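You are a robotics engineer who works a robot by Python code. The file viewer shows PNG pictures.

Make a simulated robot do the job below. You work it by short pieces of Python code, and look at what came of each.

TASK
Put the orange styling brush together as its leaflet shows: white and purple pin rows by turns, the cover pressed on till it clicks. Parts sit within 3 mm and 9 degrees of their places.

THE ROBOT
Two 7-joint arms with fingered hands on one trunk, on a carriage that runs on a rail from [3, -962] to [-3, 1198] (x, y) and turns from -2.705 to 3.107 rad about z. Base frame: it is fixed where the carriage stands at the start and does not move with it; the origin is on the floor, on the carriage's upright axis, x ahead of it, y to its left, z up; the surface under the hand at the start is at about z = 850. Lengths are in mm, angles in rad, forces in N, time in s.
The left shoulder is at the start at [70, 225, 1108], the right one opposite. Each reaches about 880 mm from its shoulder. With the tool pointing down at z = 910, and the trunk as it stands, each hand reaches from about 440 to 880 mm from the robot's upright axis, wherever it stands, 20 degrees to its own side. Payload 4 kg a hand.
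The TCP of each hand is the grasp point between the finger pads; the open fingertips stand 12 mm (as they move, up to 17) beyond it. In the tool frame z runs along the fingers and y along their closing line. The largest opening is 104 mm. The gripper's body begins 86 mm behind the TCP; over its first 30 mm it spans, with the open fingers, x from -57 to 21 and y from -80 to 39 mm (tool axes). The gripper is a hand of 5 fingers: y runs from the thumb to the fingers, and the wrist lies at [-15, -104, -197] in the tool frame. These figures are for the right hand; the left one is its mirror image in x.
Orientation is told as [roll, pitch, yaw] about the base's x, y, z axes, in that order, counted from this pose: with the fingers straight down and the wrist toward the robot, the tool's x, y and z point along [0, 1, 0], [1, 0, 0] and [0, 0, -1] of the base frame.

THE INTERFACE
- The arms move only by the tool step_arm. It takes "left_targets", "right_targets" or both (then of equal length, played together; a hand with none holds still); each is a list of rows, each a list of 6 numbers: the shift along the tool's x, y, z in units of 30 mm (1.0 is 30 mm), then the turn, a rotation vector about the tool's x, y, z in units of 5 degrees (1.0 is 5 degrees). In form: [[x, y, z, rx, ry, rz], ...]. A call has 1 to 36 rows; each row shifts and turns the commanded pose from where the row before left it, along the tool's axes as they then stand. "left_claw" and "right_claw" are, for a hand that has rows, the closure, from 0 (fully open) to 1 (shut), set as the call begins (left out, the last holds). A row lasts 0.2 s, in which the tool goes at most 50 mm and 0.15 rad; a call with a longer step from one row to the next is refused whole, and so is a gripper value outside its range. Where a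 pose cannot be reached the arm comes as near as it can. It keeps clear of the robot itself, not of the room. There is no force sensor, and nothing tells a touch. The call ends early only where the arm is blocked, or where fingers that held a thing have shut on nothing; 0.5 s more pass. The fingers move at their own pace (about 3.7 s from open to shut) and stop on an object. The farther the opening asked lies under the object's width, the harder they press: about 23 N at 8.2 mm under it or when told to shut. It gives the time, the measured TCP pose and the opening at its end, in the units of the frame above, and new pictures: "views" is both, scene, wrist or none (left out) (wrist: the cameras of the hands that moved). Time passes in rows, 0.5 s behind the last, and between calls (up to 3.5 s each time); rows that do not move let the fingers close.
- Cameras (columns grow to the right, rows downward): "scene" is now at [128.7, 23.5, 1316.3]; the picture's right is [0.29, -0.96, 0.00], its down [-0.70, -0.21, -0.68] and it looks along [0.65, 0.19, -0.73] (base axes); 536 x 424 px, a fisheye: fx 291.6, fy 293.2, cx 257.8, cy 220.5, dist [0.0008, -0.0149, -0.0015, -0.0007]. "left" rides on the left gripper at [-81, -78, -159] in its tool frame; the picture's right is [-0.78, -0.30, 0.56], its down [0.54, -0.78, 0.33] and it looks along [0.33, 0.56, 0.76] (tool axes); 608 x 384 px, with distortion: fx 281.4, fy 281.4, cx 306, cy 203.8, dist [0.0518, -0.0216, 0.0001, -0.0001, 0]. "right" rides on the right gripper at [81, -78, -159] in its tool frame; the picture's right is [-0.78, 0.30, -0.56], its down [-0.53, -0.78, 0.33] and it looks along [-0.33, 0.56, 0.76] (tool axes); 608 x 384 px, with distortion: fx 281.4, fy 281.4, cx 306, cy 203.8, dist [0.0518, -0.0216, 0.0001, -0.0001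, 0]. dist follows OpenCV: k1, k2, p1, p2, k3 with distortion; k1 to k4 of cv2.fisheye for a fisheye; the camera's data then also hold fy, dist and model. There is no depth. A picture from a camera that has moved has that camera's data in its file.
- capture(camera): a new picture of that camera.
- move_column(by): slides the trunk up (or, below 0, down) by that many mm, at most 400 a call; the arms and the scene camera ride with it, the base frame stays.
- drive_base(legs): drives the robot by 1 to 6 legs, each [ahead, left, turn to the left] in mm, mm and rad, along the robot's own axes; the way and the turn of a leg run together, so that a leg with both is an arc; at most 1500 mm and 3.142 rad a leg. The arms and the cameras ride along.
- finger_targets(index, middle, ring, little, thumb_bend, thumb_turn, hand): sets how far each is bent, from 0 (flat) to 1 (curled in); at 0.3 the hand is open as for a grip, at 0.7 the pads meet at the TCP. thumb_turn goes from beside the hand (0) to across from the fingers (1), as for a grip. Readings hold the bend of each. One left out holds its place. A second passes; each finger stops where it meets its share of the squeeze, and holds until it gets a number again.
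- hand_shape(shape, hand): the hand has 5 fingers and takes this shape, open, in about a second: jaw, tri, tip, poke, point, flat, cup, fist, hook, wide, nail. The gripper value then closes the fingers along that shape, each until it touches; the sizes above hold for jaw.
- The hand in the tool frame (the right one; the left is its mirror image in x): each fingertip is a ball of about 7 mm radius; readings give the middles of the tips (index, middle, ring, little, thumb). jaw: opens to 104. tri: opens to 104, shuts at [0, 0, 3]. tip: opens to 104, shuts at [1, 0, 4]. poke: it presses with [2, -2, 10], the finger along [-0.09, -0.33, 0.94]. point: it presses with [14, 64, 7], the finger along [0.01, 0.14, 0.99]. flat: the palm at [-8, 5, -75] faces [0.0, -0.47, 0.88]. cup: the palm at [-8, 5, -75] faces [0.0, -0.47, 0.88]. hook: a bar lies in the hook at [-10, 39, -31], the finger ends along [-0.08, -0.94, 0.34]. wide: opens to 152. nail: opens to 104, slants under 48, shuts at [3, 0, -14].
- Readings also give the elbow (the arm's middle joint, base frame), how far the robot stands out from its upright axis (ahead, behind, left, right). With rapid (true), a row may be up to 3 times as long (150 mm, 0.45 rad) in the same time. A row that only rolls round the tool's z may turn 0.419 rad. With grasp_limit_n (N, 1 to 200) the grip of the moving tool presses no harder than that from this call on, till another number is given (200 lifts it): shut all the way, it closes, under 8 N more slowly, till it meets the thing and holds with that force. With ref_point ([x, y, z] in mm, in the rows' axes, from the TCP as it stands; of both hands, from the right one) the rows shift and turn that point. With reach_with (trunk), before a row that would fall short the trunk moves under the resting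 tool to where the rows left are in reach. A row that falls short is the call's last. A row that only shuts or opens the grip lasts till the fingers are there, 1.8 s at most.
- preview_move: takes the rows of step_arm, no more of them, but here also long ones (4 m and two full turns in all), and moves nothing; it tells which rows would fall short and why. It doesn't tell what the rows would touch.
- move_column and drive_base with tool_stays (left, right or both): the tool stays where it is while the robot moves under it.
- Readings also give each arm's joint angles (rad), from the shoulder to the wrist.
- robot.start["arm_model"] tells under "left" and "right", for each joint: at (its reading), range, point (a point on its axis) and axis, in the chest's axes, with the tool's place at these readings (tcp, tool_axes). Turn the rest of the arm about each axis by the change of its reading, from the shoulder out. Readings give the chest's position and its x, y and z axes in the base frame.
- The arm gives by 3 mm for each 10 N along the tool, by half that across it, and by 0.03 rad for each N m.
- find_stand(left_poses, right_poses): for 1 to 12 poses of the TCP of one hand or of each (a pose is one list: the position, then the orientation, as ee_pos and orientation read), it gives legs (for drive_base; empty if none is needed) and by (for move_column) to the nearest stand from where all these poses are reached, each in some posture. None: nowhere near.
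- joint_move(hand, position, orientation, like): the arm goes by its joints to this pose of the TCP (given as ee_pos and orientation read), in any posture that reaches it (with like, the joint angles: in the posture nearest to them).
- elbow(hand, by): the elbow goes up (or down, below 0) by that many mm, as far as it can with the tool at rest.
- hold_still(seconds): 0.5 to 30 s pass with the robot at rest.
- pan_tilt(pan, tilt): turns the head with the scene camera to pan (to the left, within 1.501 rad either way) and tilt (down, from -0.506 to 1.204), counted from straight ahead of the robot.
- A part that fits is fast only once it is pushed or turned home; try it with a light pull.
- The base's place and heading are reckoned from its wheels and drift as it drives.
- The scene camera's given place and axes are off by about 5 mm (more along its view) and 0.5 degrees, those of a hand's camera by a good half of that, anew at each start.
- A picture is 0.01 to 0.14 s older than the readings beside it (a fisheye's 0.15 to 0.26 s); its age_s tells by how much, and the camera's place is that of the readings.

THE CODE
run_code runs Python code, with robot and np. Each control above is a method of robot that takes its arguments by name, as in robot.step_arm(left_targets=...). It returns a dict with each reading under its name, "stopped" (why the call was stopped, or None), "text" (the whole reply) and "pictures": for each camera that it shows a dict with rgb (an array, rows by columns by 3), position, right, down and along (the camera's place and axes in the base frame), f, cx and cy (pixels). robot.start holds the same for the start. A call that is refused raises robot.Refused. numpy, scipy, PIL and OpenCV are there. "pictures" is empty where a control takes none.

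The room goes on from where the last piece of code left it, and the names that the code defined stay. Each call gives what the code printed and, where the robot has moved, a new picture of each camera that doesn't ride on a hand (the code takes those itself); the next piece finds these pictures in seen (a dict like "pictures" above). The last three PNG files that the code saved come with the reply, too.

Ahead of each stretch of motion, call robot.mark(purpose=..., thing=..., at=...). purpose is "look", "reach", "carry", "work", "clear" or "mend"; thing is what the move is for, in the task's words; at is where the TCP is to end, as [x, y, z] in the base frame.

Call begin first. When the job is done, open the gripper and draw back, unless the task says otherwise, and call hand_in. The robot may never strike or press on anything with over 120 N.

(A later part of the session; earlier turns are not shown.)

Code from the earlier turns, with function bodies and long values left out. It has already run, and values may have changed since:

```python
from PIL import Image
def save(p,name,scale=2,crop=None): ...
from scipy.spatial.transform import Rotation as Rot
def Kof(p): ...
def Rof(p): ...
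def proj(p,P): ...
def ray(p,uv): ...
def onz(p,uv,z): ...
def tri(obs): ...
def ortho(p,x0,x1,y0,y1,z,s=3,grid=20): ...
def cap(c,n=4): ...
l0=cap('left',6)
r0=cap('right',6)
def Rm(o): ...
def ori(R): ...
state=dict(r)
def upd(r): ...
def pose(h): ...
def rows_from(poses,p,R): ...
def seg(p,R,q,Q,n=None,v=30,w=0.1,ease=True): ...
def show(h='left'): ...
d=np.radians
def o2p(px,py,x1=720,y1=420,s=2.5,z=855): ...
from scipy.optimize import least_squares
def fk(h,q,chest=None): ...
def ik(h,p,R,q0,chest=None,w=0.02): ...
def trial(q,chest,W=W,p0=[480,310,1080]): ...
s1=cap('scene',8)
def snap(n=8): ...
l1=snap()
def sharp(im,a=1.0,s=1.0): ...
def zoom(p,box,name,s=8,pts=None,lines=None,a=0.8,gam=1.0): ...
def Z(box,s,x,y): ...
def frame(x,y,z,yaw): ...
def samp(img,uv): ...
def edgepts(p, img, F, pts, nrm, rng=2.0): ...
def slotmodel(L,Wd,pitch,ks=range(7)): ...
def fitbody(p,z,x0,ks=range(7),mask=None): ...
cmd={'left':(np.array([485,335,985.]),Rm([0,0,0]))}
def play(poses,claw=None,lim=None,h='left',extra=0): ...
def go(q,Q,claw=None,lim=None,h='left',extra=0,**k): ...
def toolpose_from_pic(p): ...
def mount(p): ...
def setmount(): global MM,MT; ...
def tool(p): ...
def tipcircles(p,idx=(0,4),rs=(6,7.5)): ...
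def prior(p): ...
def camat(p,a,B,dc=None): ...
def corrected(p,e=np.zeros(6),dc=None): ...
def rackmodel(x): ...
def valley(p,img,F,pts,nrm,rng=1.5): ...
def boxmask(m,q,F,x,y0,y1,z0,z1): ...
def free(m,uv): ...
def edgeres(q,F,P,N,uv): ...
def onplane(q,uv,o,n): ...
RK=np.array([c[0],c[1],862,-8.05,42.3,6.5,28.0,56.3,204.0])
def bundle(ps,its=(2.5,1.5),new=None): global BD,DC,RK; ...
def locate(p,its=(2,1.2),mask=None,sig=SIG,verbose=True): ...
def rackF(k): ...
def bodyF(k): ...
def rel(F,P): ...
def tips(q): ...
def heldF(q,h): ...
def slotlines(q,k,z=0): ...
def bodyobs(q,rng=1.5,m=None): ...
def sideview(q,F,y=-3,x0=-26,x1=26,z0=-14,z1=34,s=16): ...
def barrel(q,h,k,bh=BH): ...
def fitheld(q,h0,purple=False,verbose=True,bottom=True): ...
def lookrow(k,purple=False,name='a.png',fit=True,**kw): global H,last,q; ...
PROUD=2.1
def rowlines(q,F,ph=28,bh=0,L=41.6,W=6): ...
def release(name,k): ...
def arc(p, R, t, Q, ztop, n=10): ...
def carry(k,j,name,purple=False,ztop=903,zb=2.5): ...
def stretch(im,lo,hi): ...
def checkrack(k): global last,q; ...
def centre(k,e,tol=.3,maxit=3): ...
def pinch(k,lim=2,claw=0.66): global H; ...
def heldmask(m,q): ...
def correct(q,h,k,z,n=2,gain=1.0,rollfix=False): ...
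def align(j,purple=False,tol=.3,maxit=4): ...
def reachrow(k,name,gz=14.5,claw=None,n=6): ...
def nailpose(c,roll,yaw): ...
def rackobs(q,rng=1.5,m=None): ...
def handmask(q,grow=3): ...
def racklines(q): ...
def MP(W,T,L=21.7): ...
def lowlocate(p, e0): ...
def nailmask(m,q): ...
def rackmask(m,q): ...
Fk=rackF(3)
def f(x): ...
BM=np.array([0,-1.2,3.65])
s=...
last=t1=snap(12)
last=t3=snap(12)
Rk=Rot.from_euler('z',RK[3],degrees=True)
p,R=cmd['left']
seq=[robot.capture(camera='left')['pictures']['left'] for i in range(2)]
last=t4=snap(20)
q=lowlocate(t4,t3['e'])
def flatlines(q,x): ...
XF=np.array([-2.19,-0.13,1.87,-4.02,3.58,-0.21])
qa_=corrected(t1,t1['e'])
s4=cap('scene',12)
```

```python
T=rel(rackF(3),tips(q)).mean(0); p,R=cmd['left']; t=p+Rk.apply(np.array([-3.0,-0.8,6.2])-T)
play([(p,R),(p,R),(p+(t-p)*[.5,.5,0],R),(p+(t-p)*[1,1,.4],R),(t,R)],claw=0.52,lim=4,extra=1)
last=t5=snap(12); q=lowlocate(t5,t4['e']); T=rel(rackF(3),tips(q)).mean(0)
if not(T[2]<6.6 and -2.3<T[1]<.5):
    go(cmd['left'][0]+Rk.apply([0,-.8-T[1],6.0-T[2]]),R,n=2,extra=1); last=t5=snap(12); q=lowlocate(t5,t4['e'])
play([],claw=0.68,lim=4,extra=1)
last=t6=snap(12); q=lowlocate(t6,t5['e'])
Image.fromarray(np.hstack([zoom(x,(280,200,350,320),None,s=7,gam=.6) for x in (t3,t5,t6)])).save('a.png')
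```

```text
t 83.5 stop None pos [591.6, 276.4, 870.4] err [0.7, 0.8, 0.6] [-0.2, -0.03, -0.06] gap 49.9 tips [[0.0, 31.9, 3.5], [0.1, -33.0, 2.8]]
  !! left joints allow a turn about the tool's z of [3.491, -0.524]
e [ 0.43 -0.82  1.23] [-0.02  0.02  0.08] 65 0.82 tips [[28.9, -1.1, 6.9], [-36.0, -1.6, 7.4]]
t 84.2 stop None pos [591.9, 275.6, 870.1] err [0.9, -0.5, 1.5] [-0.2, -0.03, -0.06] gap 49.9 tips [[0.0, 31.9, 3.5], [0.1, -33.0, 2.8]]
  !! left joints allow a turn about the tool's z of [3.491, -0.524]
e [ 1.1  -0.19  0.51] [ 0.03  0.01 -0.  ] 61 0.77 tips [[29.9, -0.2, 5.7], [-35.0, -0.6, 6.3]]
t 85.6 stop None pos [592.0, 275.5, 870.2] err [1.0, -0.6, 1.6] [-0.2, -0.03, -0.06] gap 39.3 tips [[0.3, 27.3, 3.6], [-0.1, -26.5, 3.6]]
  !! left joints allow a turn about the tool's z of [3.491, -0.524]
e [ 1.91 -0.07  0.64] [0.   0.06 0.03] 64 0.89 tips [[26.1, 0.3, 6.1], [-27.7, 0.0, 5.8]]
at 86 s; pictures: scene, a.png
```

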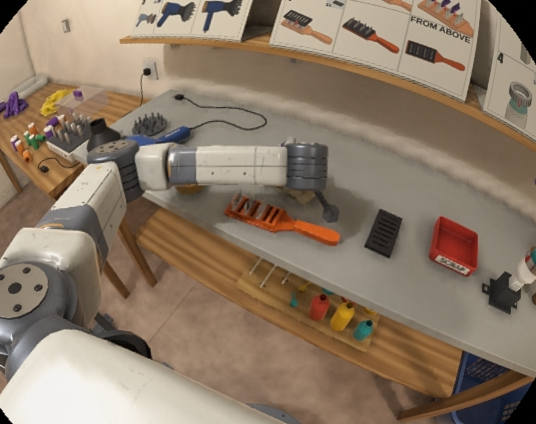

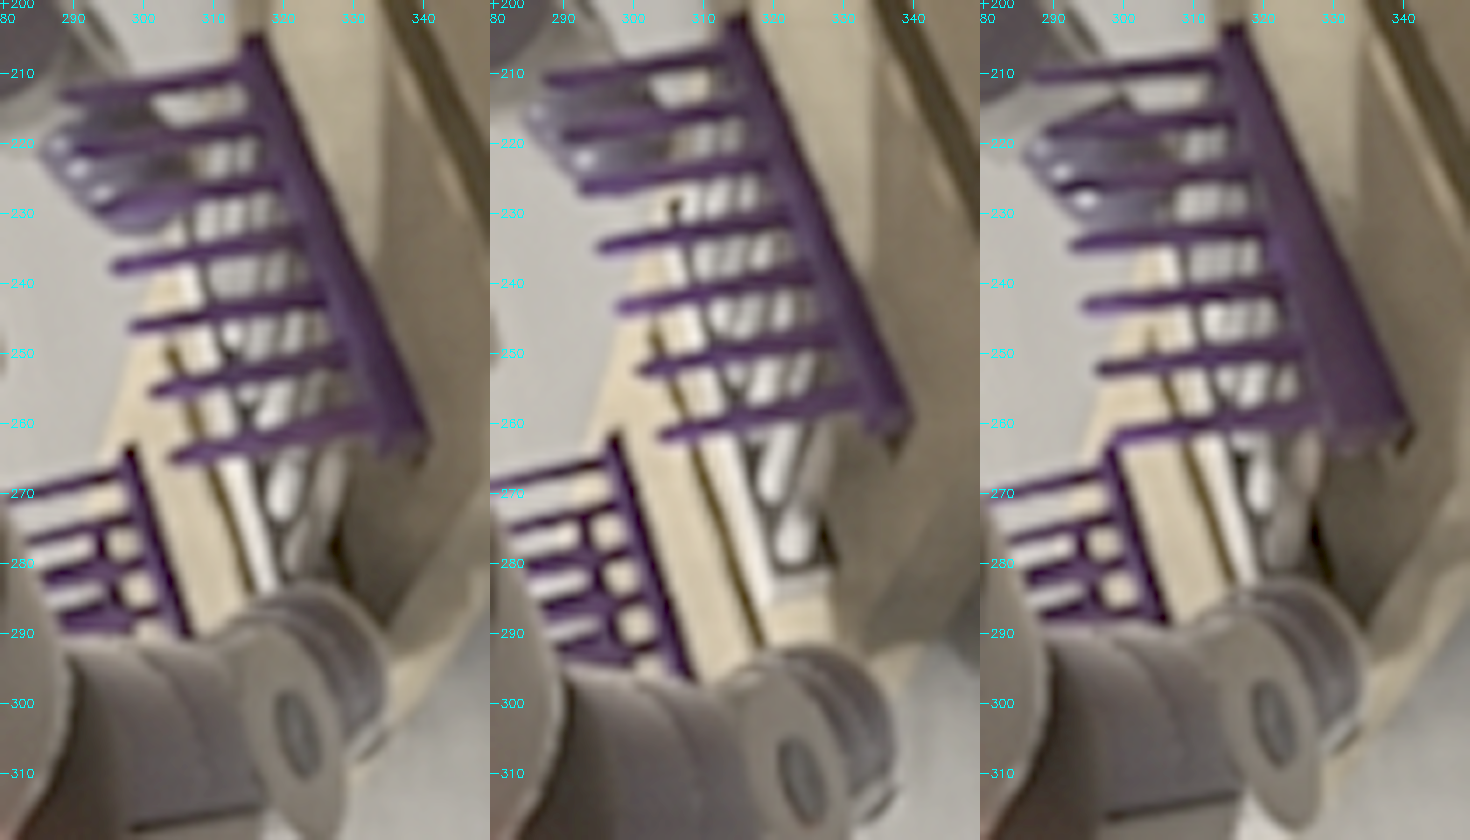

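```python
last=t7=snap(12); q=lowlocate(t7,t6['e'])
Image.fromarray(np.hstack([zoom(t6,(282,195,352,300),None,s=11,gam=.7),zoom(q,(282,195,352,300),None,s=11,gam=.7,lines=flatlines(q,XF)[:2]+flatlines(q,XF)[7:]+rowlines(q,lambda P:rackF(4)(np.array(P,float)+[0,0,PROUD]),ph=20)[::6])])).save('a.png')
```

```text
e [ 1.84 -0.15  0.71] [-0.01  0.08  0.03] 61 0.79 tips [[26.1, 0.2, 6.1], [-27.7, -0.0, 5.9]]
at 86 s; pictures: a.png
```

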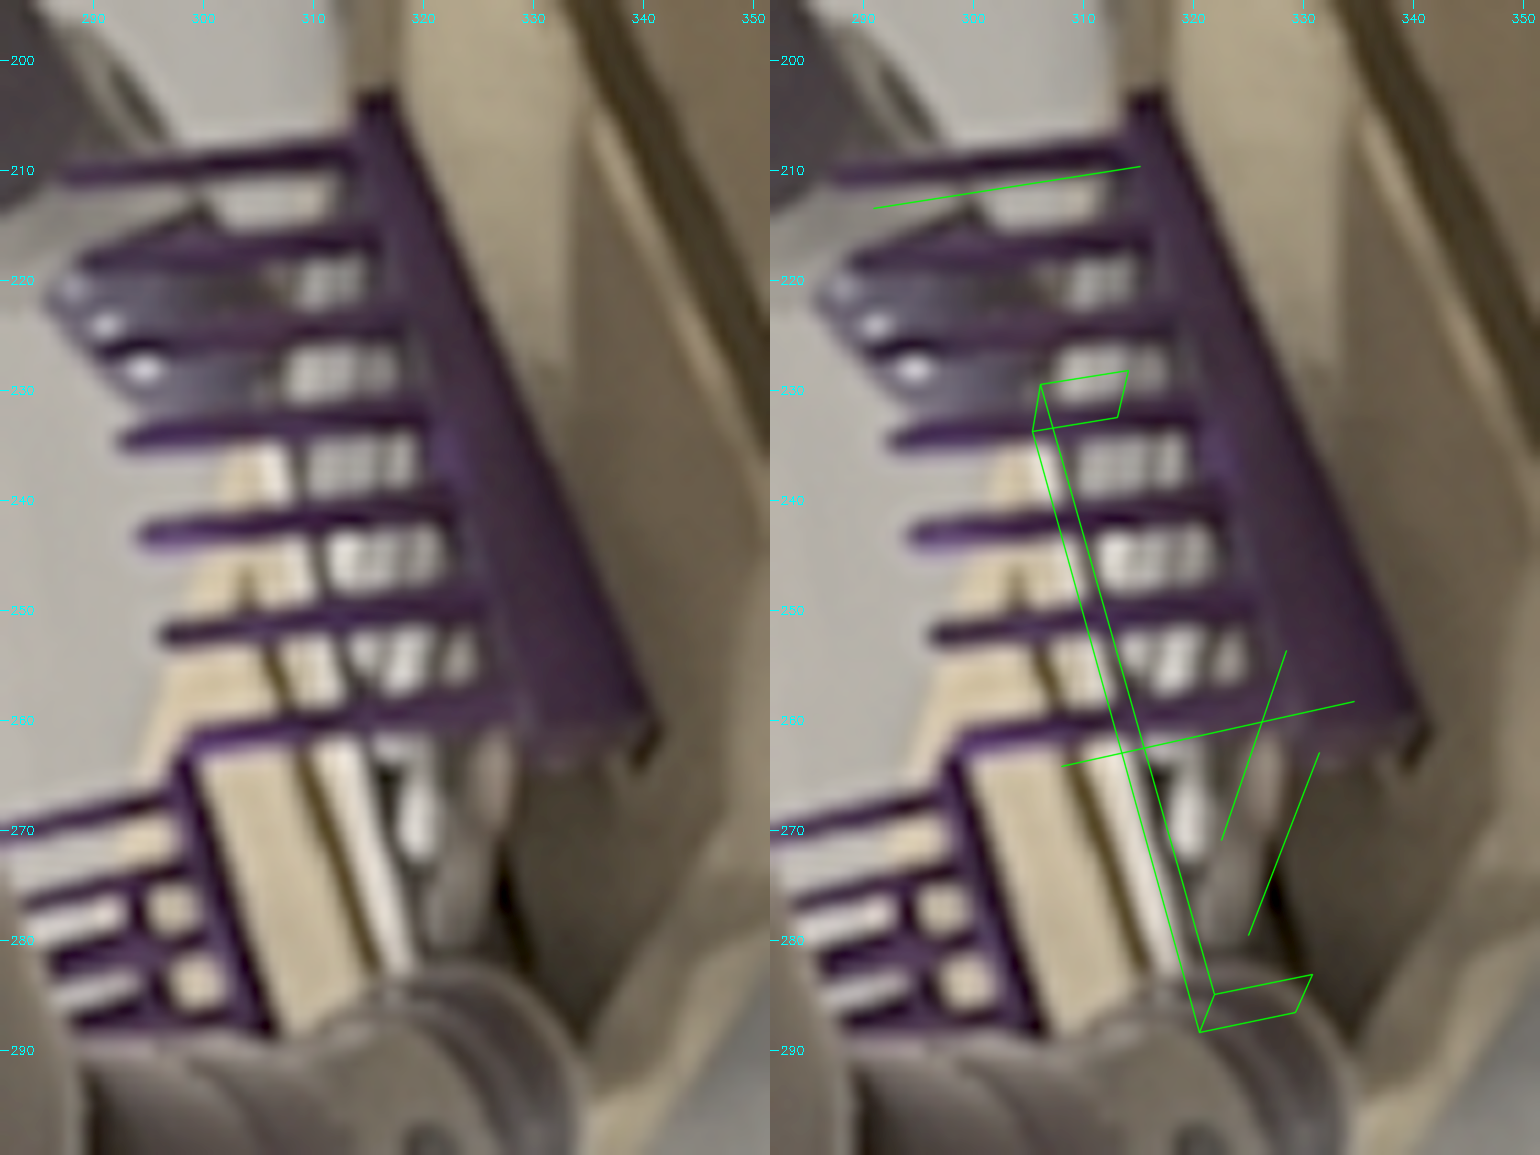

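```python
p,R=cmd['left']
play([(p+Rk.apply(v),R) for v in ([-1.2,.5,.5],[-2.2,1.0,1.4],[-2.4,1.8,2.8],[-2.4,4.5,3.6],[-2.4,9,3.6])])
last=t8=snap(8); q=lowlocate(t8,t7['e'])
Image.fromarray(np.hstack([zoom(x,(282,190,362,300),None,s=10,gam=.7) for x in (t7,t8)])).save('a.png')
```

```text
t 87.1 stop None pos [589.6, 283.5, 872.4] err [-0.2, -1.9, 0.2] [-0.2, -0.03, -0.06] gap 32.1 tips [[-0.3, 22.0, 3.8], [-0.2, -23.0, 2.7]]
  !! left joints allow a turn about the tool's z of [3.491, -0.524]
e [ 0.9  -4.3   0.62] [0.02 0.06 0.02] 60 0.86 tips [[17.8, 3.9, 8.3], [-27.2, 3.2, 9.1]]
at 87 s; pictures: scene, a.png
```

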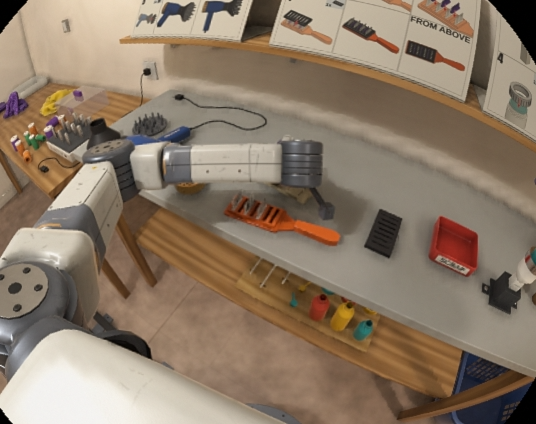

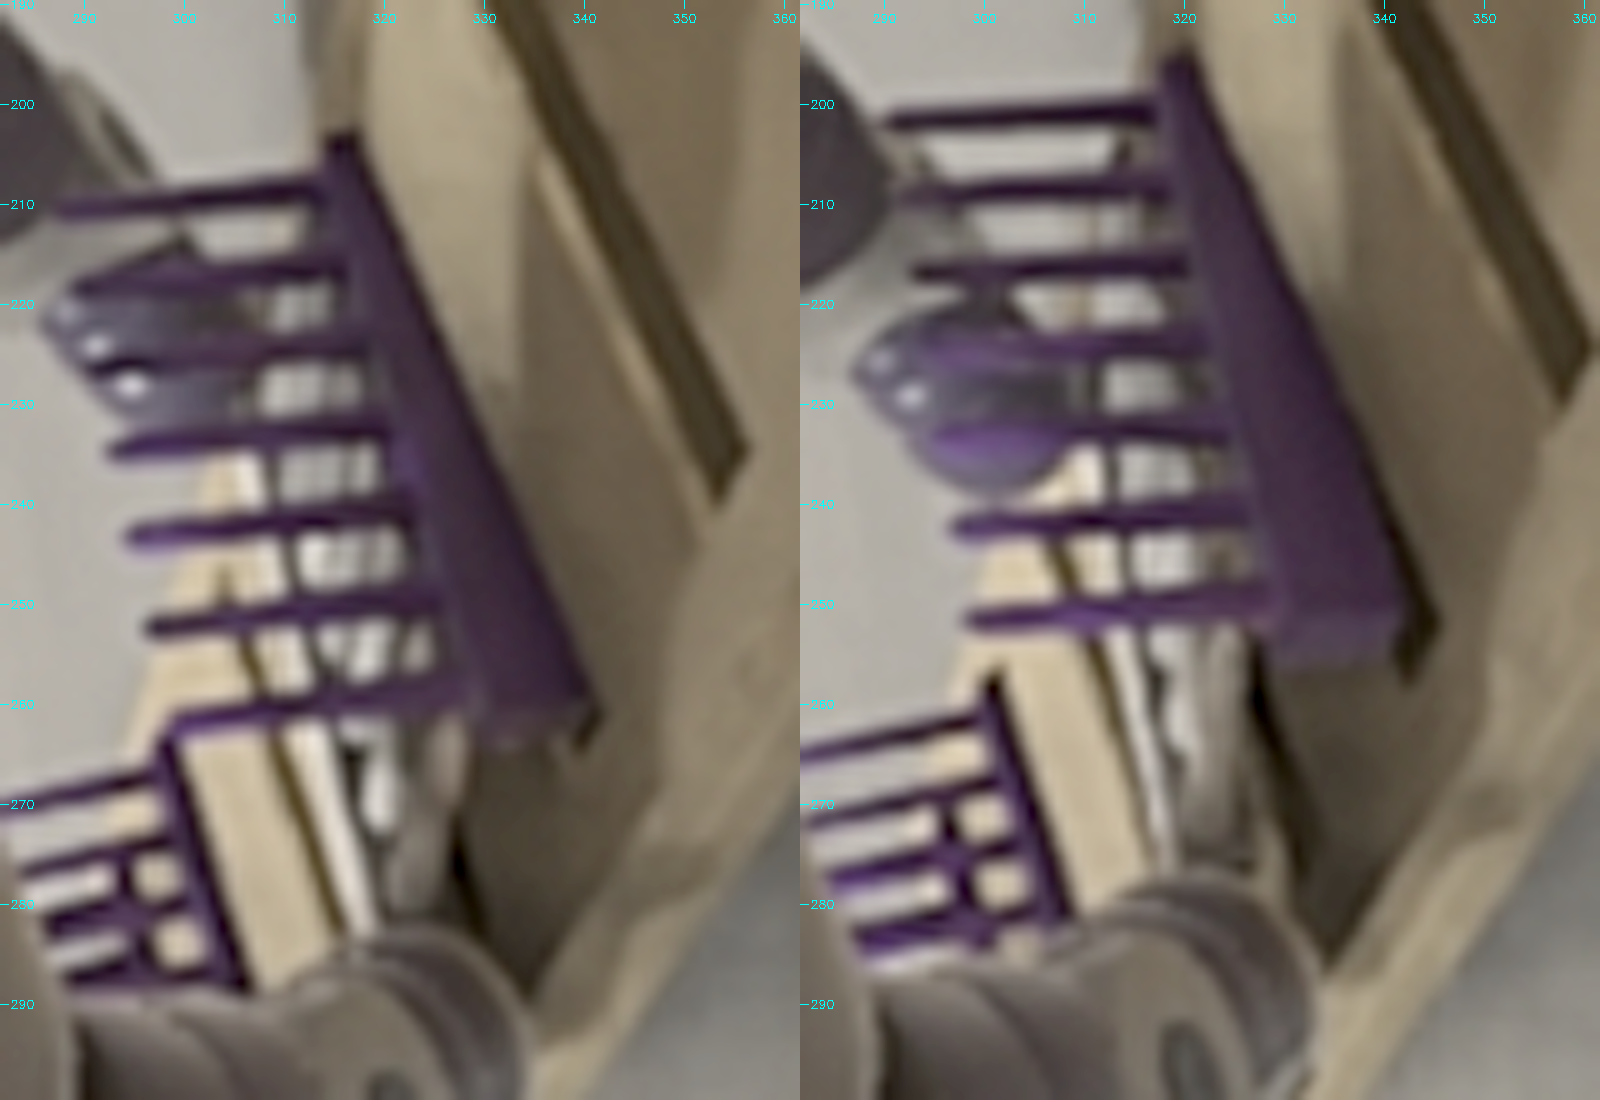

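```python
last=t9=snap(20); q=lowlocate(t9,t8['e'])
zoom(q,(282,185,362,300),'a.png',s=11,gam=.6,a=1.2);
save(t9,'l.png')
rr=cap('right',8); save(rr,'r.png')
```

```text
e [ 0.81 -4.43  0.74] [ 0.03  0.05 -0.02] 62 0.79 tips [[17.7, 3.7, 8.4], [-27.3, 3.1, 9.2]]
at 87 s; pictures: a.png, l.png, r.png
```

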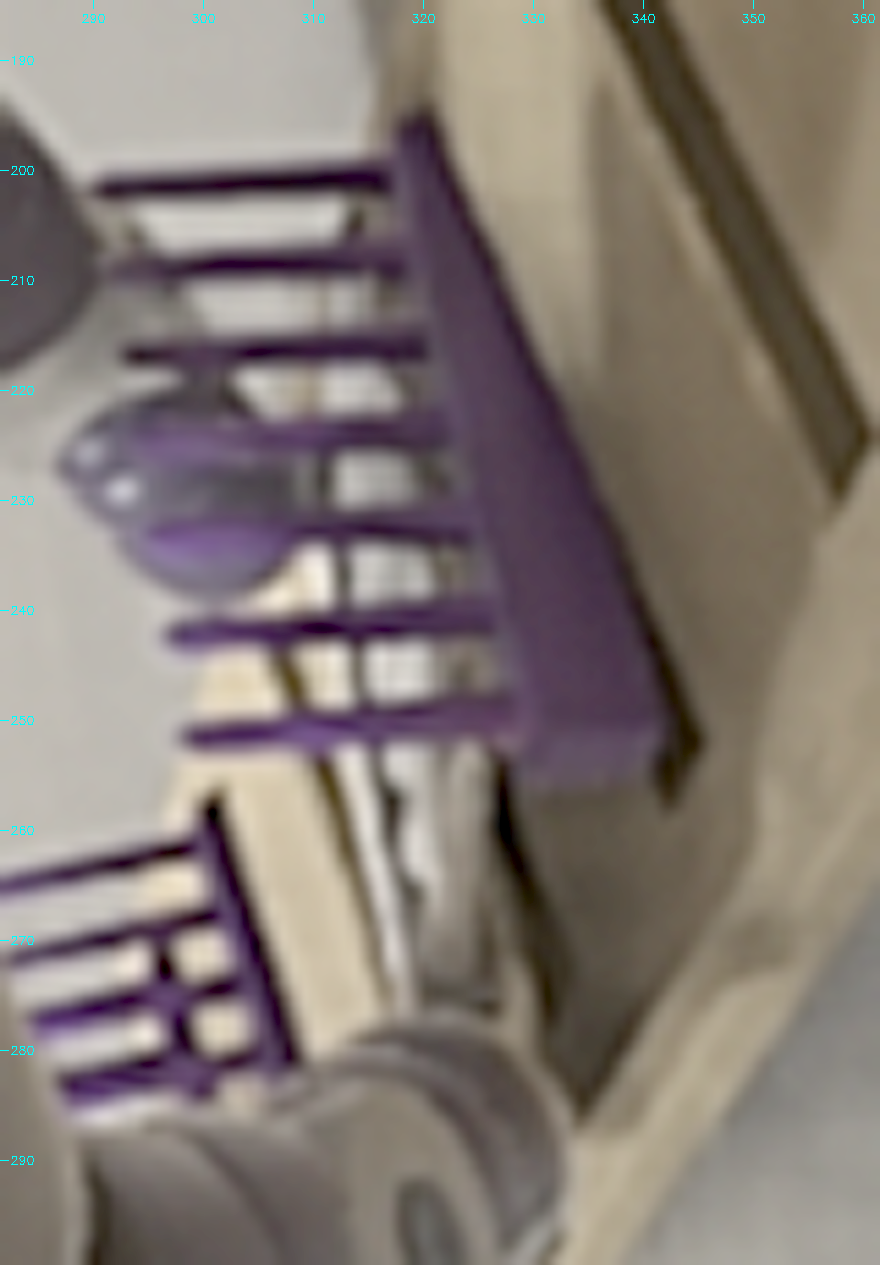

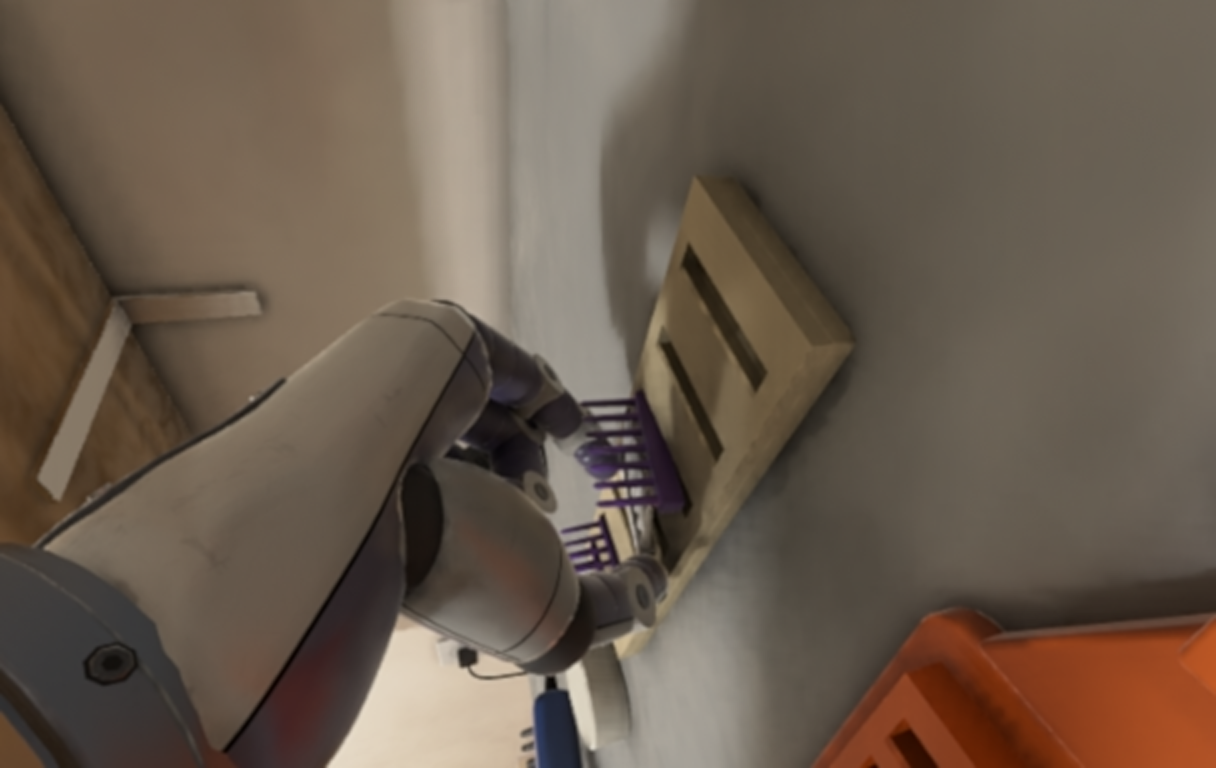

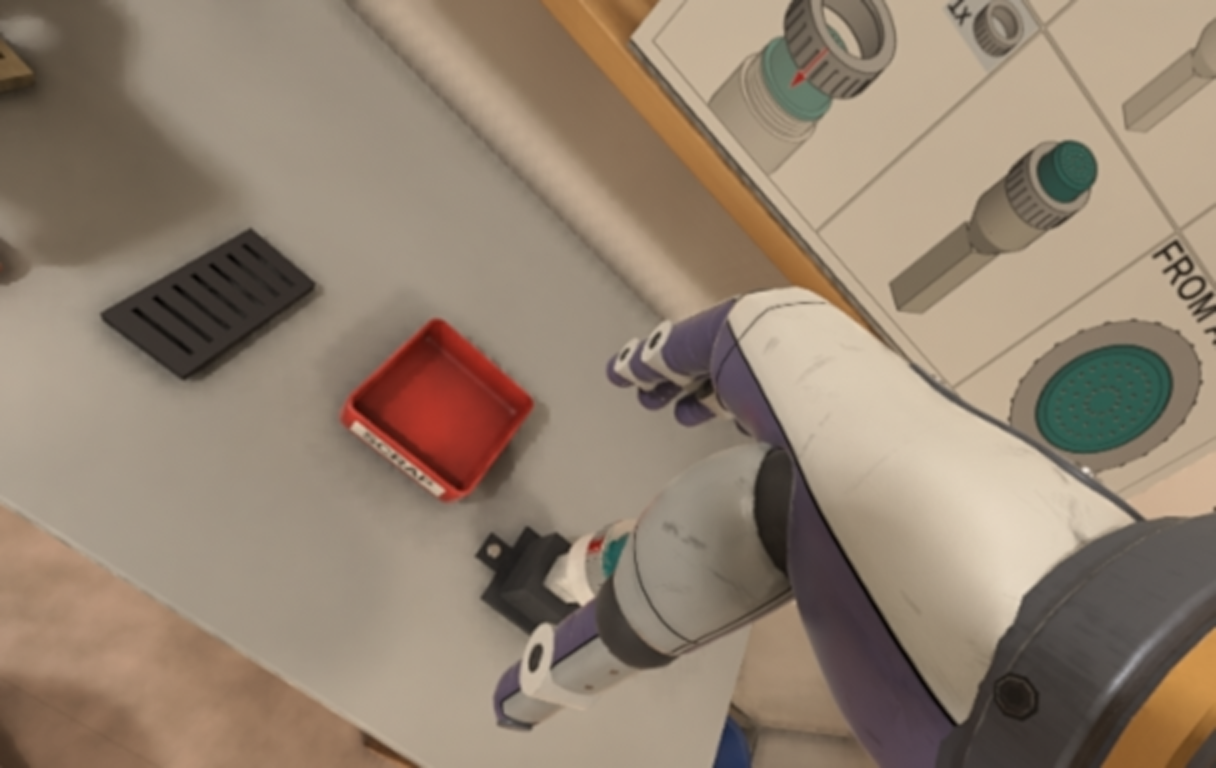

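```python
p,R=cmd['left']; p1=p+Rk.apply([0,-2.2,-.3])
robot.mark(purpose="mend",thing="tipped white pin row",at=rackF(4)([0,4,45])[0].round(1).tolist())
play(seg(p,R,p1,R,n=2))
c0=p1+R@BM; c1=rackF(4)([0,4.3,42])[0]; ps=[(p1,R)]*4+[(p1+[0,0,6],R),(p1+[0,0,16],R)]; c0=c0+[0,0,16]
for i in range(1,11):
    s=i/10; s2=s*s*(3-2*s); c=c0+(c1-c0)*s2; c[2]=c0[2]+(c1[2]-c0[2])*np.sin(s*np.pi/2); ps.append(nailpose(c,45*(1-s2),RK[3]-1.5*s2))
play(ps,claw=0.5,lim=8,extra=1)
last=u1=snap(16); q=corrected(u1)
zoom(q,(260,150,480,330),'a.png',s=6,gam=.7,lines=racklines(q));
zoom(q,(295,225,375,320),'b.png',s=12,gam=.7);
```

```text
t 88.1 stop None pos [590.0, 283.0, 873.0] err [0.5, -0.2, 1.1] [-0.2, -0.03, 0.05] gap 34.8 tips [[-0.1, 21.5, 3.0], [-0.1, -23.2, 2.5]]
  !! left joints allow a turn about the tool's z of [3.491, -0.524]
t 92.4 stop None pos [593.5, 254.2, 908.0] err [0.6, -0.2, 0.6] [0.01, 0.06, 0.06] gap 52.2 tips [[0.6, 33.7, 3.9], [-0.2, -33.5, 3.1]]
  !! left joints allow a turn about the tool's z of [3.142, -2.618]
at 92 s; pictures: scene, a.png, b.png
```

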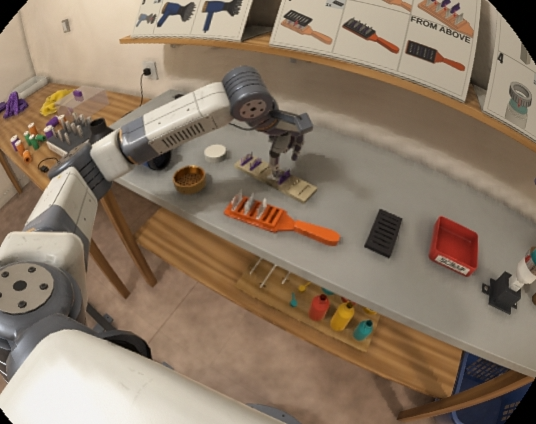

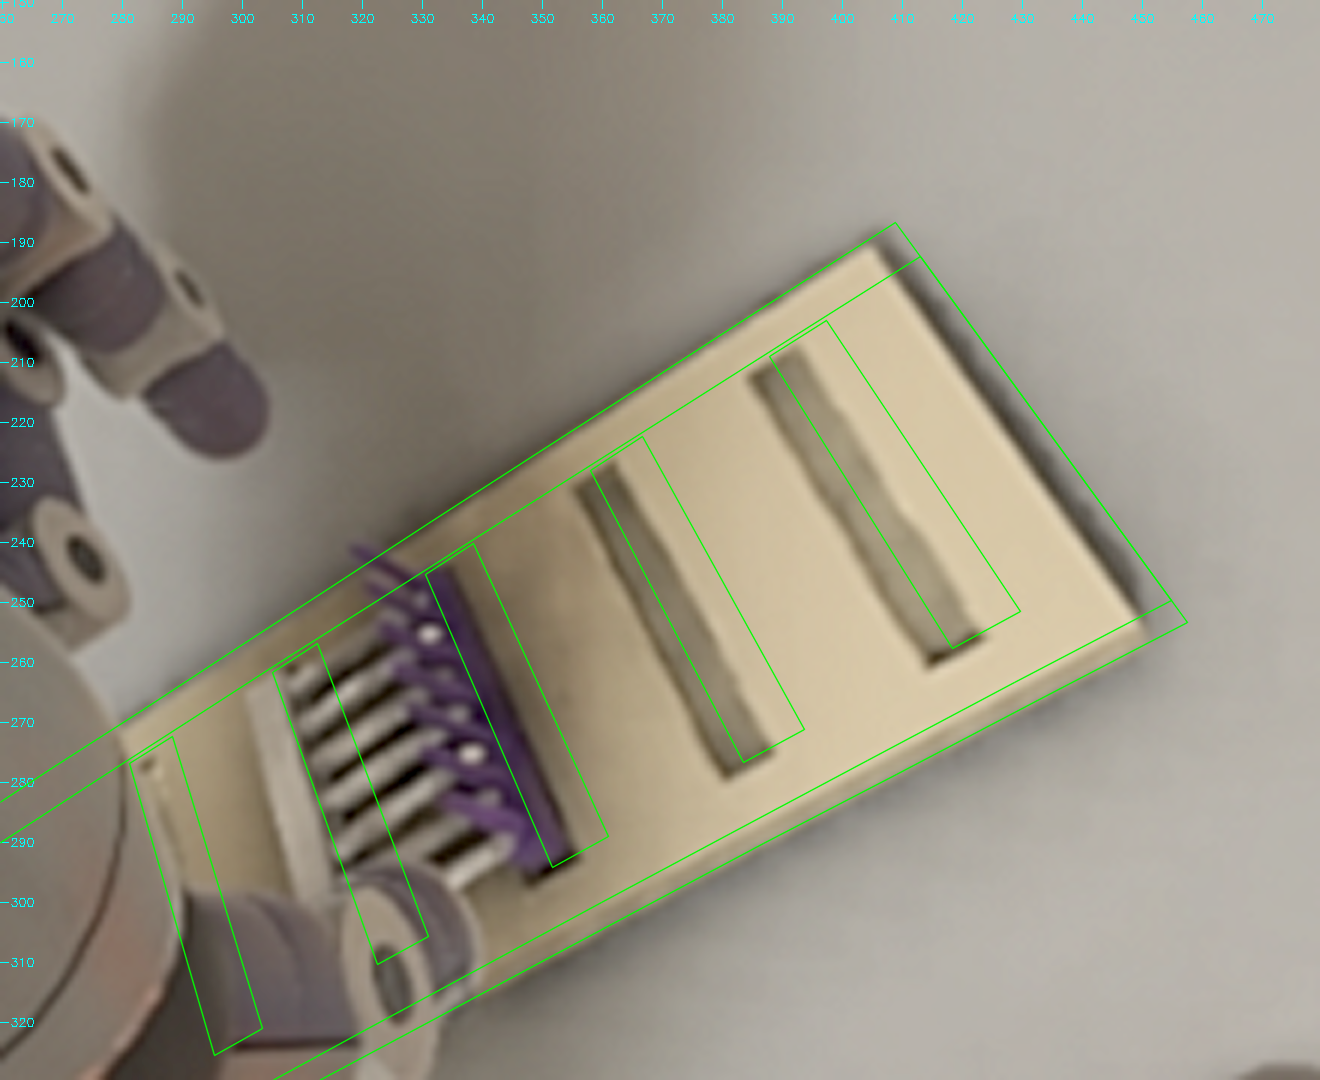

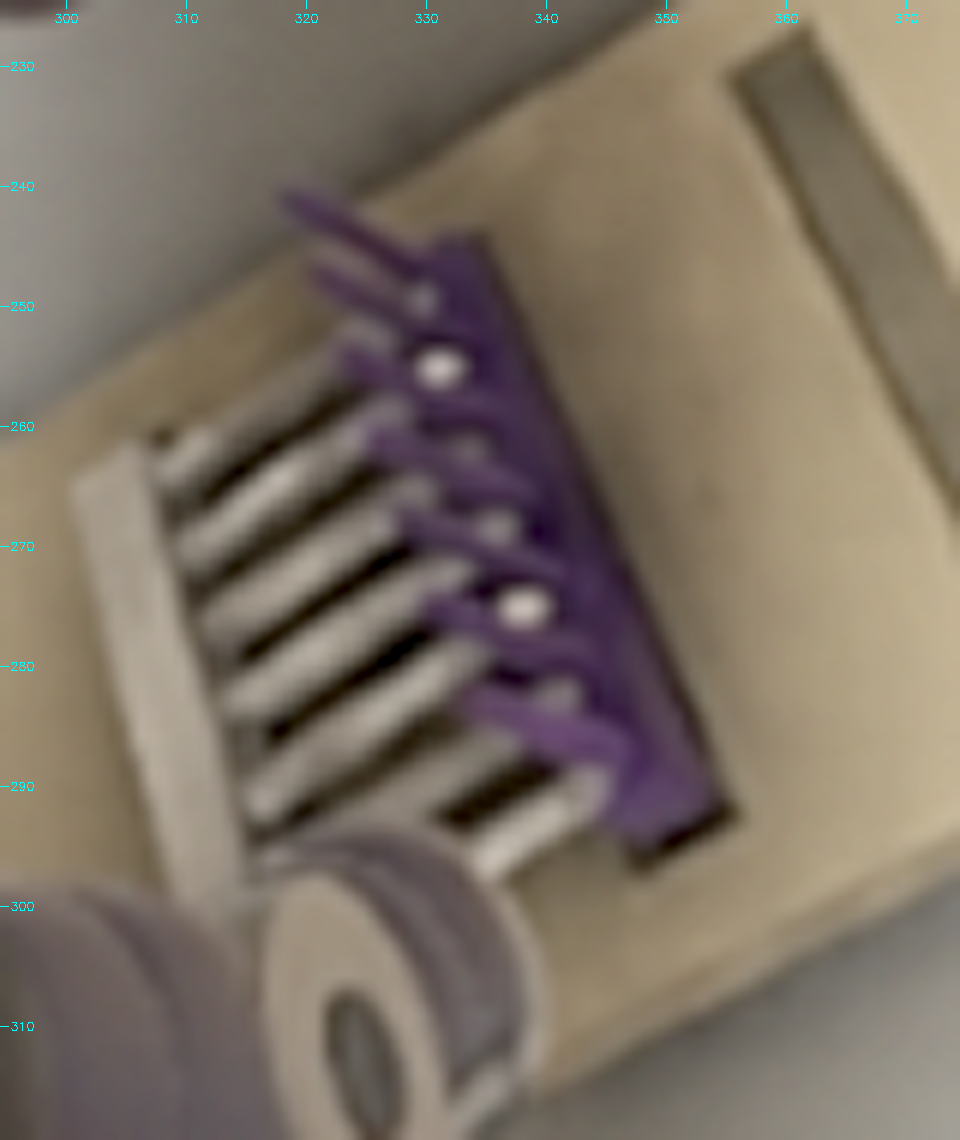

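```python
def rackmask(m,q): boxmask(m,q,rackF(3),30,-33,9,0,10); boxmask(m,q,rackF(4),24,-5,5,0,26)
RKold=RK.copy()
def fitrack(ps,its=(2.5,1.5,1.2)):
    global RK
    for rng in its:
        ob=[]
        for p in ps:
            q=corrected(p); m=handmask(q); rackmask(m,q); ob.append((q,)+rackobs(q,rng,m))
        Pr,Nr,_=rackmodel(RK)
        s=least_squares(lambda x:np.concatenate([np.arcsinh(edgeres(q,frame(x[0],x[1],RK[2],x[2]),Pr[ok],Nr[ok],uv[ok])/.3) for q,uv,ok in ob]),RK[[0,1,3]]); RK=RK.copy(); RK[[0,1,3]]=s.x
    print('RK',RK[:4].round(2),len(s.fun),np.std(s.fun).round(2))
RK=RK.copy(); RK[:2]+=[0,5.0]; fitrack([u1]); q=locate(u1,mask=rackmask)
bx=(295,225)
ptips=[Z(bx,12,*a) for a in [(288,199),(317,275),(345,357),(373,437),(403,522),(433,612),(470,703)]]
for z in (19,21,23,25): print(z,rel(rackF(4),onz(q,ptips,RK[2]+z))[:,:2].round(1).tolist())
for z in (2,4,6): print('pbar',z,rel(rackF(4),onz(q,[Z(bx,12,*a) for a in [(440,240),(478,232),(628,850),(700,805)]],RK[2]+z))[:,:2].round(1).tolist())
for z in (4,6,8): print('wbar',z,rel(rackF(3),onz(q,[Z(bx,12,*a) for a in [(70,487),(140,443),(175,905),(250,870)]],RK[2]+z))[:,:2].round(1).tolist())
for z in (3.3,5,7): print('wtips',z,rel(rackF(3),onz(q,[Z(bx,12,*a) for a in [(420,298),(438,368),(497,528),(522,606),(562,695),(592,785)]],RK[2]+z))[:,:2].round(1).tolist())
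s4=cap('scene',16); zoom(s4,(245,145,315,205),'b.png',s=14,gam=.8);
zoom(q,(295,225,375,320),'a.png',s=12,gam=.7,lines=racklines(q)[:4]+rowlines(q,lambda P:rackF(4)(np.array(P,float)+[0,0,PROUD]),ph=20));
```

```text
RK [594.65 282.56 861.78  -7.81] 57 1.01
tool [593.2  254.41 907.75] [-0.04  0.03 -9.54] e [ 0.08  0.04 -0.18] [ 0.02  0.01 -0.02] n 57 2 rms 0.54
19 [[21.9, 0.3], [16.1, 0.5], [10.1, 0.9], [4.5, 1.2], [-1.4, 1.5], [-7.3, 1.9], [-13.3, 1.9]]
21 [[20.8, -0.5], [15.1, -0.4], [9.2, 0.0], [3.6, 0.3], [-2.2, 0.6], [-8.1, 1.1], [-14.0, 1.1]]
23 [[19.7, -1.4], [14.0, -1.2], [8.2, -0.8], [2.7, -0.5], [-3.0, -0.2], [-8.8, 0.2], [-14.7, 0.2]]
25 [[18.7, -2.2], [13.0, -2.1], [7.3, -1.7], [1.8, -1.4], [-3.9, -1.1], [-9.6, -0.7], [-15.4, -0.7]]
pbar 2 [[21.8, -1.9], [20.7, -4.7], [-20.5, 3.1], [-20.2, -2.5]]
pbar 4 [[20.8, -2.6], [19.8, -5.4], [-21.0, 2.3], [-20.8, -3.3]]
pbar 6 [[19.8, -3.4], [18.8, -6.2], [-21.6, 1.5], [-21.4, -4.0]]
wbar 4 [[20.2, 3.0], [20.2, -3.5], [-9.7, 6.0], [-10.2, -0.3]]
wbar 6 [[19.3, 2.0], [19.2, -4.5], [-10.4, 4.8], [-10.9, -1.3]]
wbar 8 [[18.3, 0.9], [18.2, -5.5], [-11.1, 3.7], [-11.6, -2.4]]
wtips 3.3 [[18.3, -27.3], [13.2, -26.5], [1.3, -25.9], [-4.1, -25.3], [-10.4, -25.5], [-16.3, -24.9]]
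wtips 5 [[17.5, -28.0], [12.4, -27.2], [0.7, -26.5], [-4.7, -26.0], [-11.0, -26.1], [-16.8, -25.6]]
wtips 7 [[16.5, -28.8], [11.5, -28.0], [-0.1, -27.4], [-5.4, -26.8], [-11.6, -26.9], [-17.4, -26.4]]
at 92 s; pictures: b.png, a.png
```

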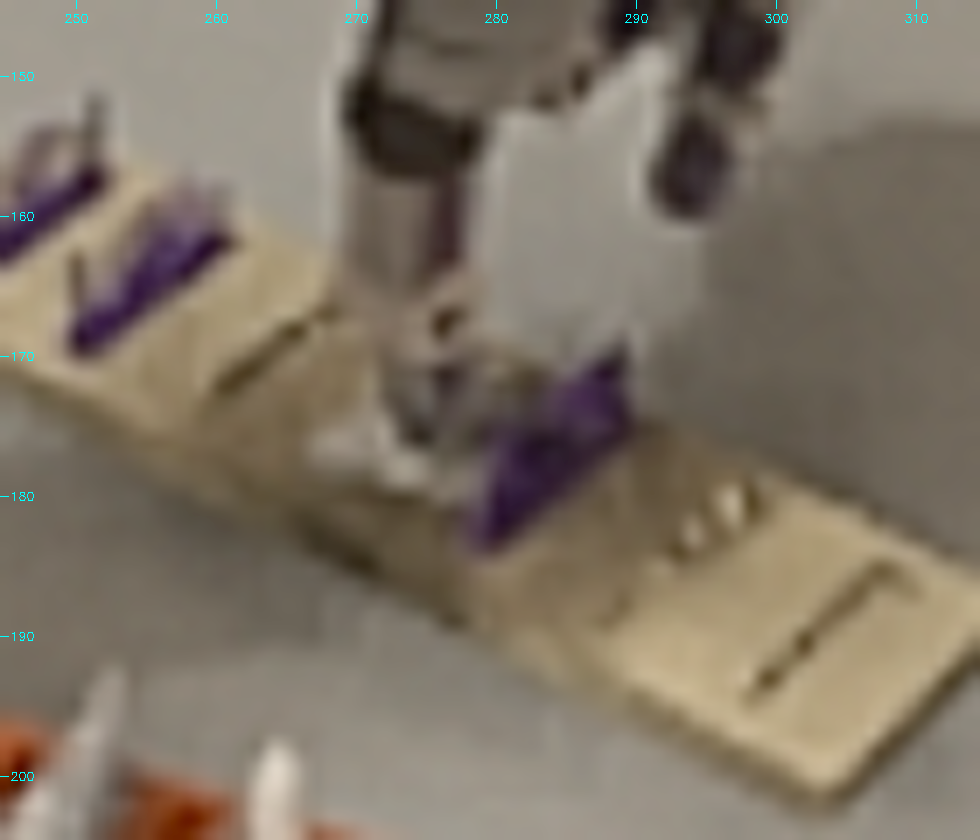

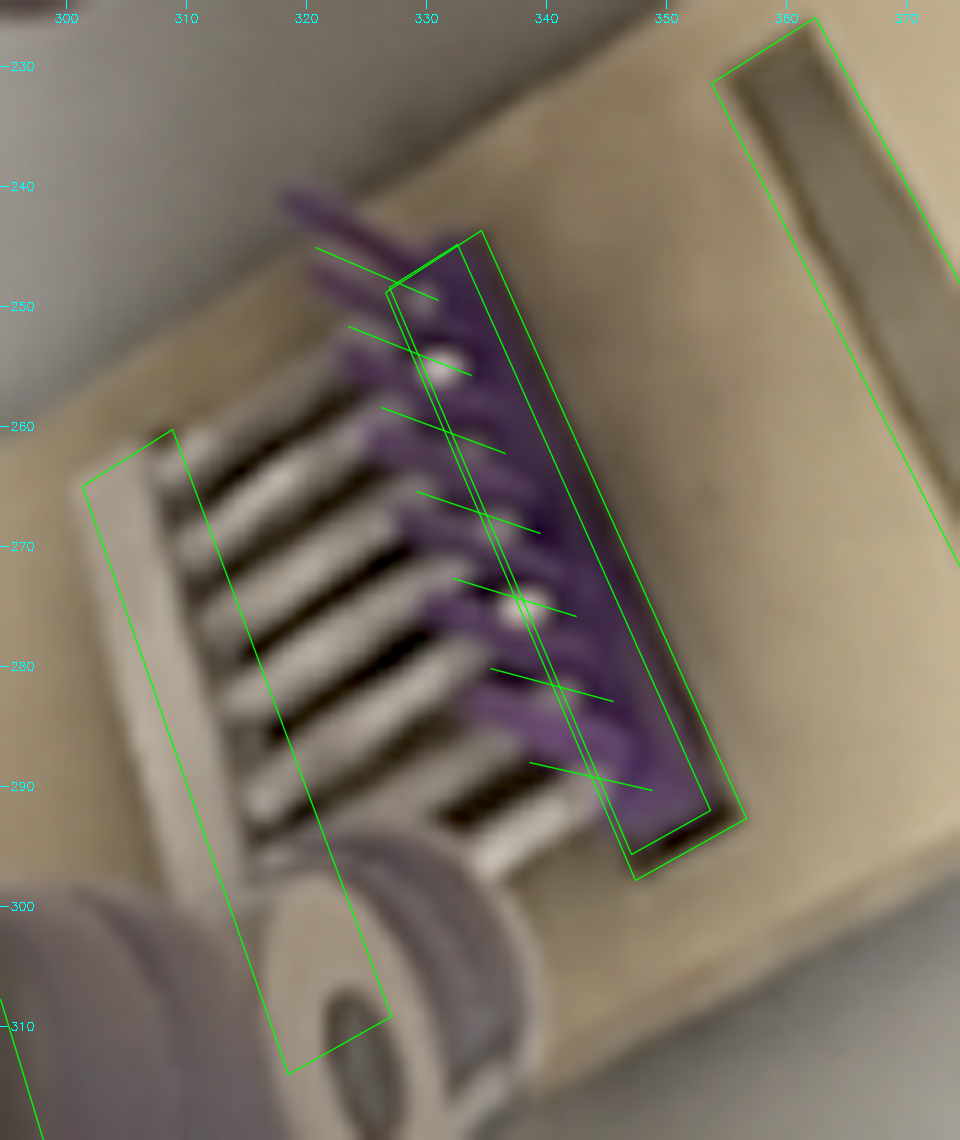

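```python
def line_xz(obs):
    A=[];b=[]
    for p,uv in obs:
        r_=ray(p,uv)[0]; n=np.array([r_[2],-r_[0]]); n/=np.linalg.norm(n); A.append(n); b.append(n@np.array(p['position'])[[0,2]])
    x,res,_,_=np.linalg.lstsq(np.array(A),np.array(b),rcond=None); return x.round(),(np.array(A)@x-b).round(1)
print('shelf lower front edge',line_xz([(l1,(120/2.5,175/2.5)),(l0,(750/2,140/2)),(s1,(500/2,545/2)),(r0,(500/2,158/2))]))
print('shelf upper front edge',line_xz([(l1,(80/2.5,115/2.5)),(l0,(740/2,133/2)),(s1,(500/2,534/2)),(r0,(515/2,148/2))]))
def sideR(lean,yaw=None):
    yaw=RK[3] if yaw is None else yaw
    return Rot.from_euler('z',yaw,degrees=True).as_matrix()@Rot.from_euler('y',-lean,degrees=True).as_matrix()@Rm(d([0,0,-90]))
for lean in (0,8,15):
    Wp=[(rackF(4)([0,0,50])[0],sideR(lean)),(rackF(4)([0,0,20])[0],sideR(lean)),(rackF(3)([0,-3,42])[0],sideR(lean+7)),(rackF(5)([0,0,18])[0],sideR(lean+7))]
    print(robot.preview_move(left_targets=rows_from(Wp,*cmd['left']))['text'][:200])
    qq=np.array(state['left_joint angles']); p,R=cmd['left']
    for a,B in Wp:
        for pp,RR in seg(p,R,a,B,n=6,ease=False): qq,e=ik('left',pp,RR,qq)
        p,R=a,B; pts=fk('left',qq)[2]; print(lean,a.round(),qq.round(2),round(e,3),'elbow',pts[3].round(),'wrist',pts[5].round())
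```

```text
shelf lower front edge (array([ 697., 1114.]), array([ 2.3,  1.9, -4.9,  1. ]))
shelf upper front edge (array([ 692., 1129.]), array([ 2.3,  1.7, -5.1,  1.4]))
every row is in reach
left fingertips at the last pose, as now bent (base frame): [[583.0, 195.0, 876.0], [591.0, 231.0, 928.0], [606.0, 232.0, 938.0], [616.0, 231.0, 946.0], [592.0, 261.0, 877.0]]
0 [591. 255. 912.] [ 1.19  0.72 -0.86  1.22  1.77 -1.7  -1.24] 0.0 elbow [ 323.  438. 1021.] wrist [ 620.  356. 1109.]
0 [591. 255. 882.] [ 1.14  0.72 -0.87  1.21  1.75 -1.66 -1.27] 0.0 elbow [ 318.  438. 1009.] wrist [ 620.  356. 1079.]
0 [594. 280. 904.] [ 1.13  0.8  -0.82  1.29  1.76 -1.62 -1.33] 0.0 elbow [ 300.  459. 1015.] wrist [ 599.  384. 1101.]
0 [587. 227. 880.] [ 1.08  0.76 -0.85  1.39  1.72 -1.52 -1.24] 0.0 elbow [304. 448. 998.] wrist [ 592.  332. 1077.]
every row is in reach
left fingertips at the last pose, as now bent (base frame): [[584.0, 195.0, 876.0], [584.0, 232.0, 928.0], [598.0, 233.0, 940.0], [607.0, 233.0, 949.0], [592.0, 261.0, 877.0]]
8 [591. 255. 912.] [ 1.14  0.8  -0.84  1.36  1.77 -1.57 -1.27] 0.0 elbow [ 302.  458. 1016.] wrist [ 593.  360. 1109.]
8 [591. 255. 882.] [ 1.09  0.8  -0.85  1.36  1.75 -1.53 -1.31] 0.0 elbow [ 297.  458. 1005.] wrist [ 593.  360. 1079.]
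8 [594. 280. 904.] [ 1.07  0.88 -0.8   1.42  1.77 -1.48 -1.38] 0.0 elbow [ 277.  478. 1010.] wrist [ 572.  388. 1098.]
8 [587. 227. 880.] [ 1.03  0.83 -0.83  1.52  1.71 -1.39 -1.28] 0.0 elbow [283. 466. 995.] wrist [ 565.  336. 1074.]
every row is in reach
left fingertips at the last pose, as now bent (base frame): [[584.0, 194.0, 876.0], [578.0, 233.0, 927.0], [590.0, 234.0, 940.0], [598.0, 234.0, 951.0], [593.0, 261.0, 877.0]]
15 [591. 255. 912.] [ 1.1   0.87 -0.83  1.47  1.76 -1.45 -1.31] 0.0 elbow [ 283.  475. 1014.] wrist [ 569.  363. 1106.]
15 [591. 255. 882.] [ 1.04  0.87 -0.84  1.47  1.75 -1.41 -1.34] 0.0 elbow [ 278.  475. 1002.] wrist [ 569.  363. 1076.]
15 [594. 280. 904.] [ 1.01  0.95 -0.78  1.52  1.77 -1.35 -1.42] 0.0 elbow [ 257.  493. 1008.] wrist [ 549.  391. 1092.]
15 [587. 227. 880.] [ 0.98  0.9  -0.83  1.61  1.69 -1.26 -1.32] 0.0 elbow [265. 481. 993.] wrist [ 542.  339. 1068.]
at 92 s; pictures: scene
```

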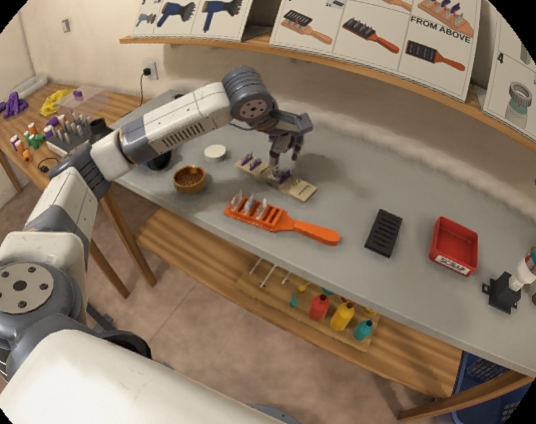

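```python
t=rackF(4)([0,-1,44])[0]
robot.mark(purpose="mend",thing="purple pin row wedged against the tipped white row",at=rackF(4)([0,0,20])[0].round(1).tolist())
upd(robot.hand_shape(shape='tri',hand='left'))
go(t,sideR(4),claw=0.76,lim=8,n=17,extra=1); show(); print(state['stands out'])
last=u2=snap(16); q=locate(u2,mask=rackmask)
save(u2,'l.png'); zoom(q,(270,190,410,330),'a.png',s=8,gam=.7);
```

```text
t 97.1 stop None pos [589.7, 254.3, 905.5] err [-1.0, 0.5, -0.3] [0.21, 0.25, -0.05] gap 24.4 tips [[-8.8, 20.1, 4.0], [-0.5, -20.1, 2.8]]
  !! left joints allow a turn about the tool's z of [1.745, -4.014]
t 97.1 stopped None
  ee_pos [589.7, 254.3, 905.5]
  orientation [0.065, 0.003, -1.708]
  finger_gap 24.4
  bend [0.6, 0.6, 0.95, 0.96, 0.6, 1.0]
  fingertips [[-8.8, 20.1, 4.0], [8.6, 19.2, 3.5], [25.1, -6.5, -56.4], [36.2, -8.6, -61.7], [-0.5, -20.1, 2.8]]
  joint angles [1.189, 0.775, -0.911, 1.286, 1.799, -1.606, -1.264]
  elbow [307.9, 450.3, 1026.3]
[657.0, 228.0, 1418.0, 1182.0]
tool [588.42 253.91 906.7 ] [  3.8    0.1  -97.79] e [-0.54 -0.65  0.32] [ 0.02 -0.02  0.05] n 49 45 rms 0.65
at 97 s; pictures: scene, l.png, a.png
```

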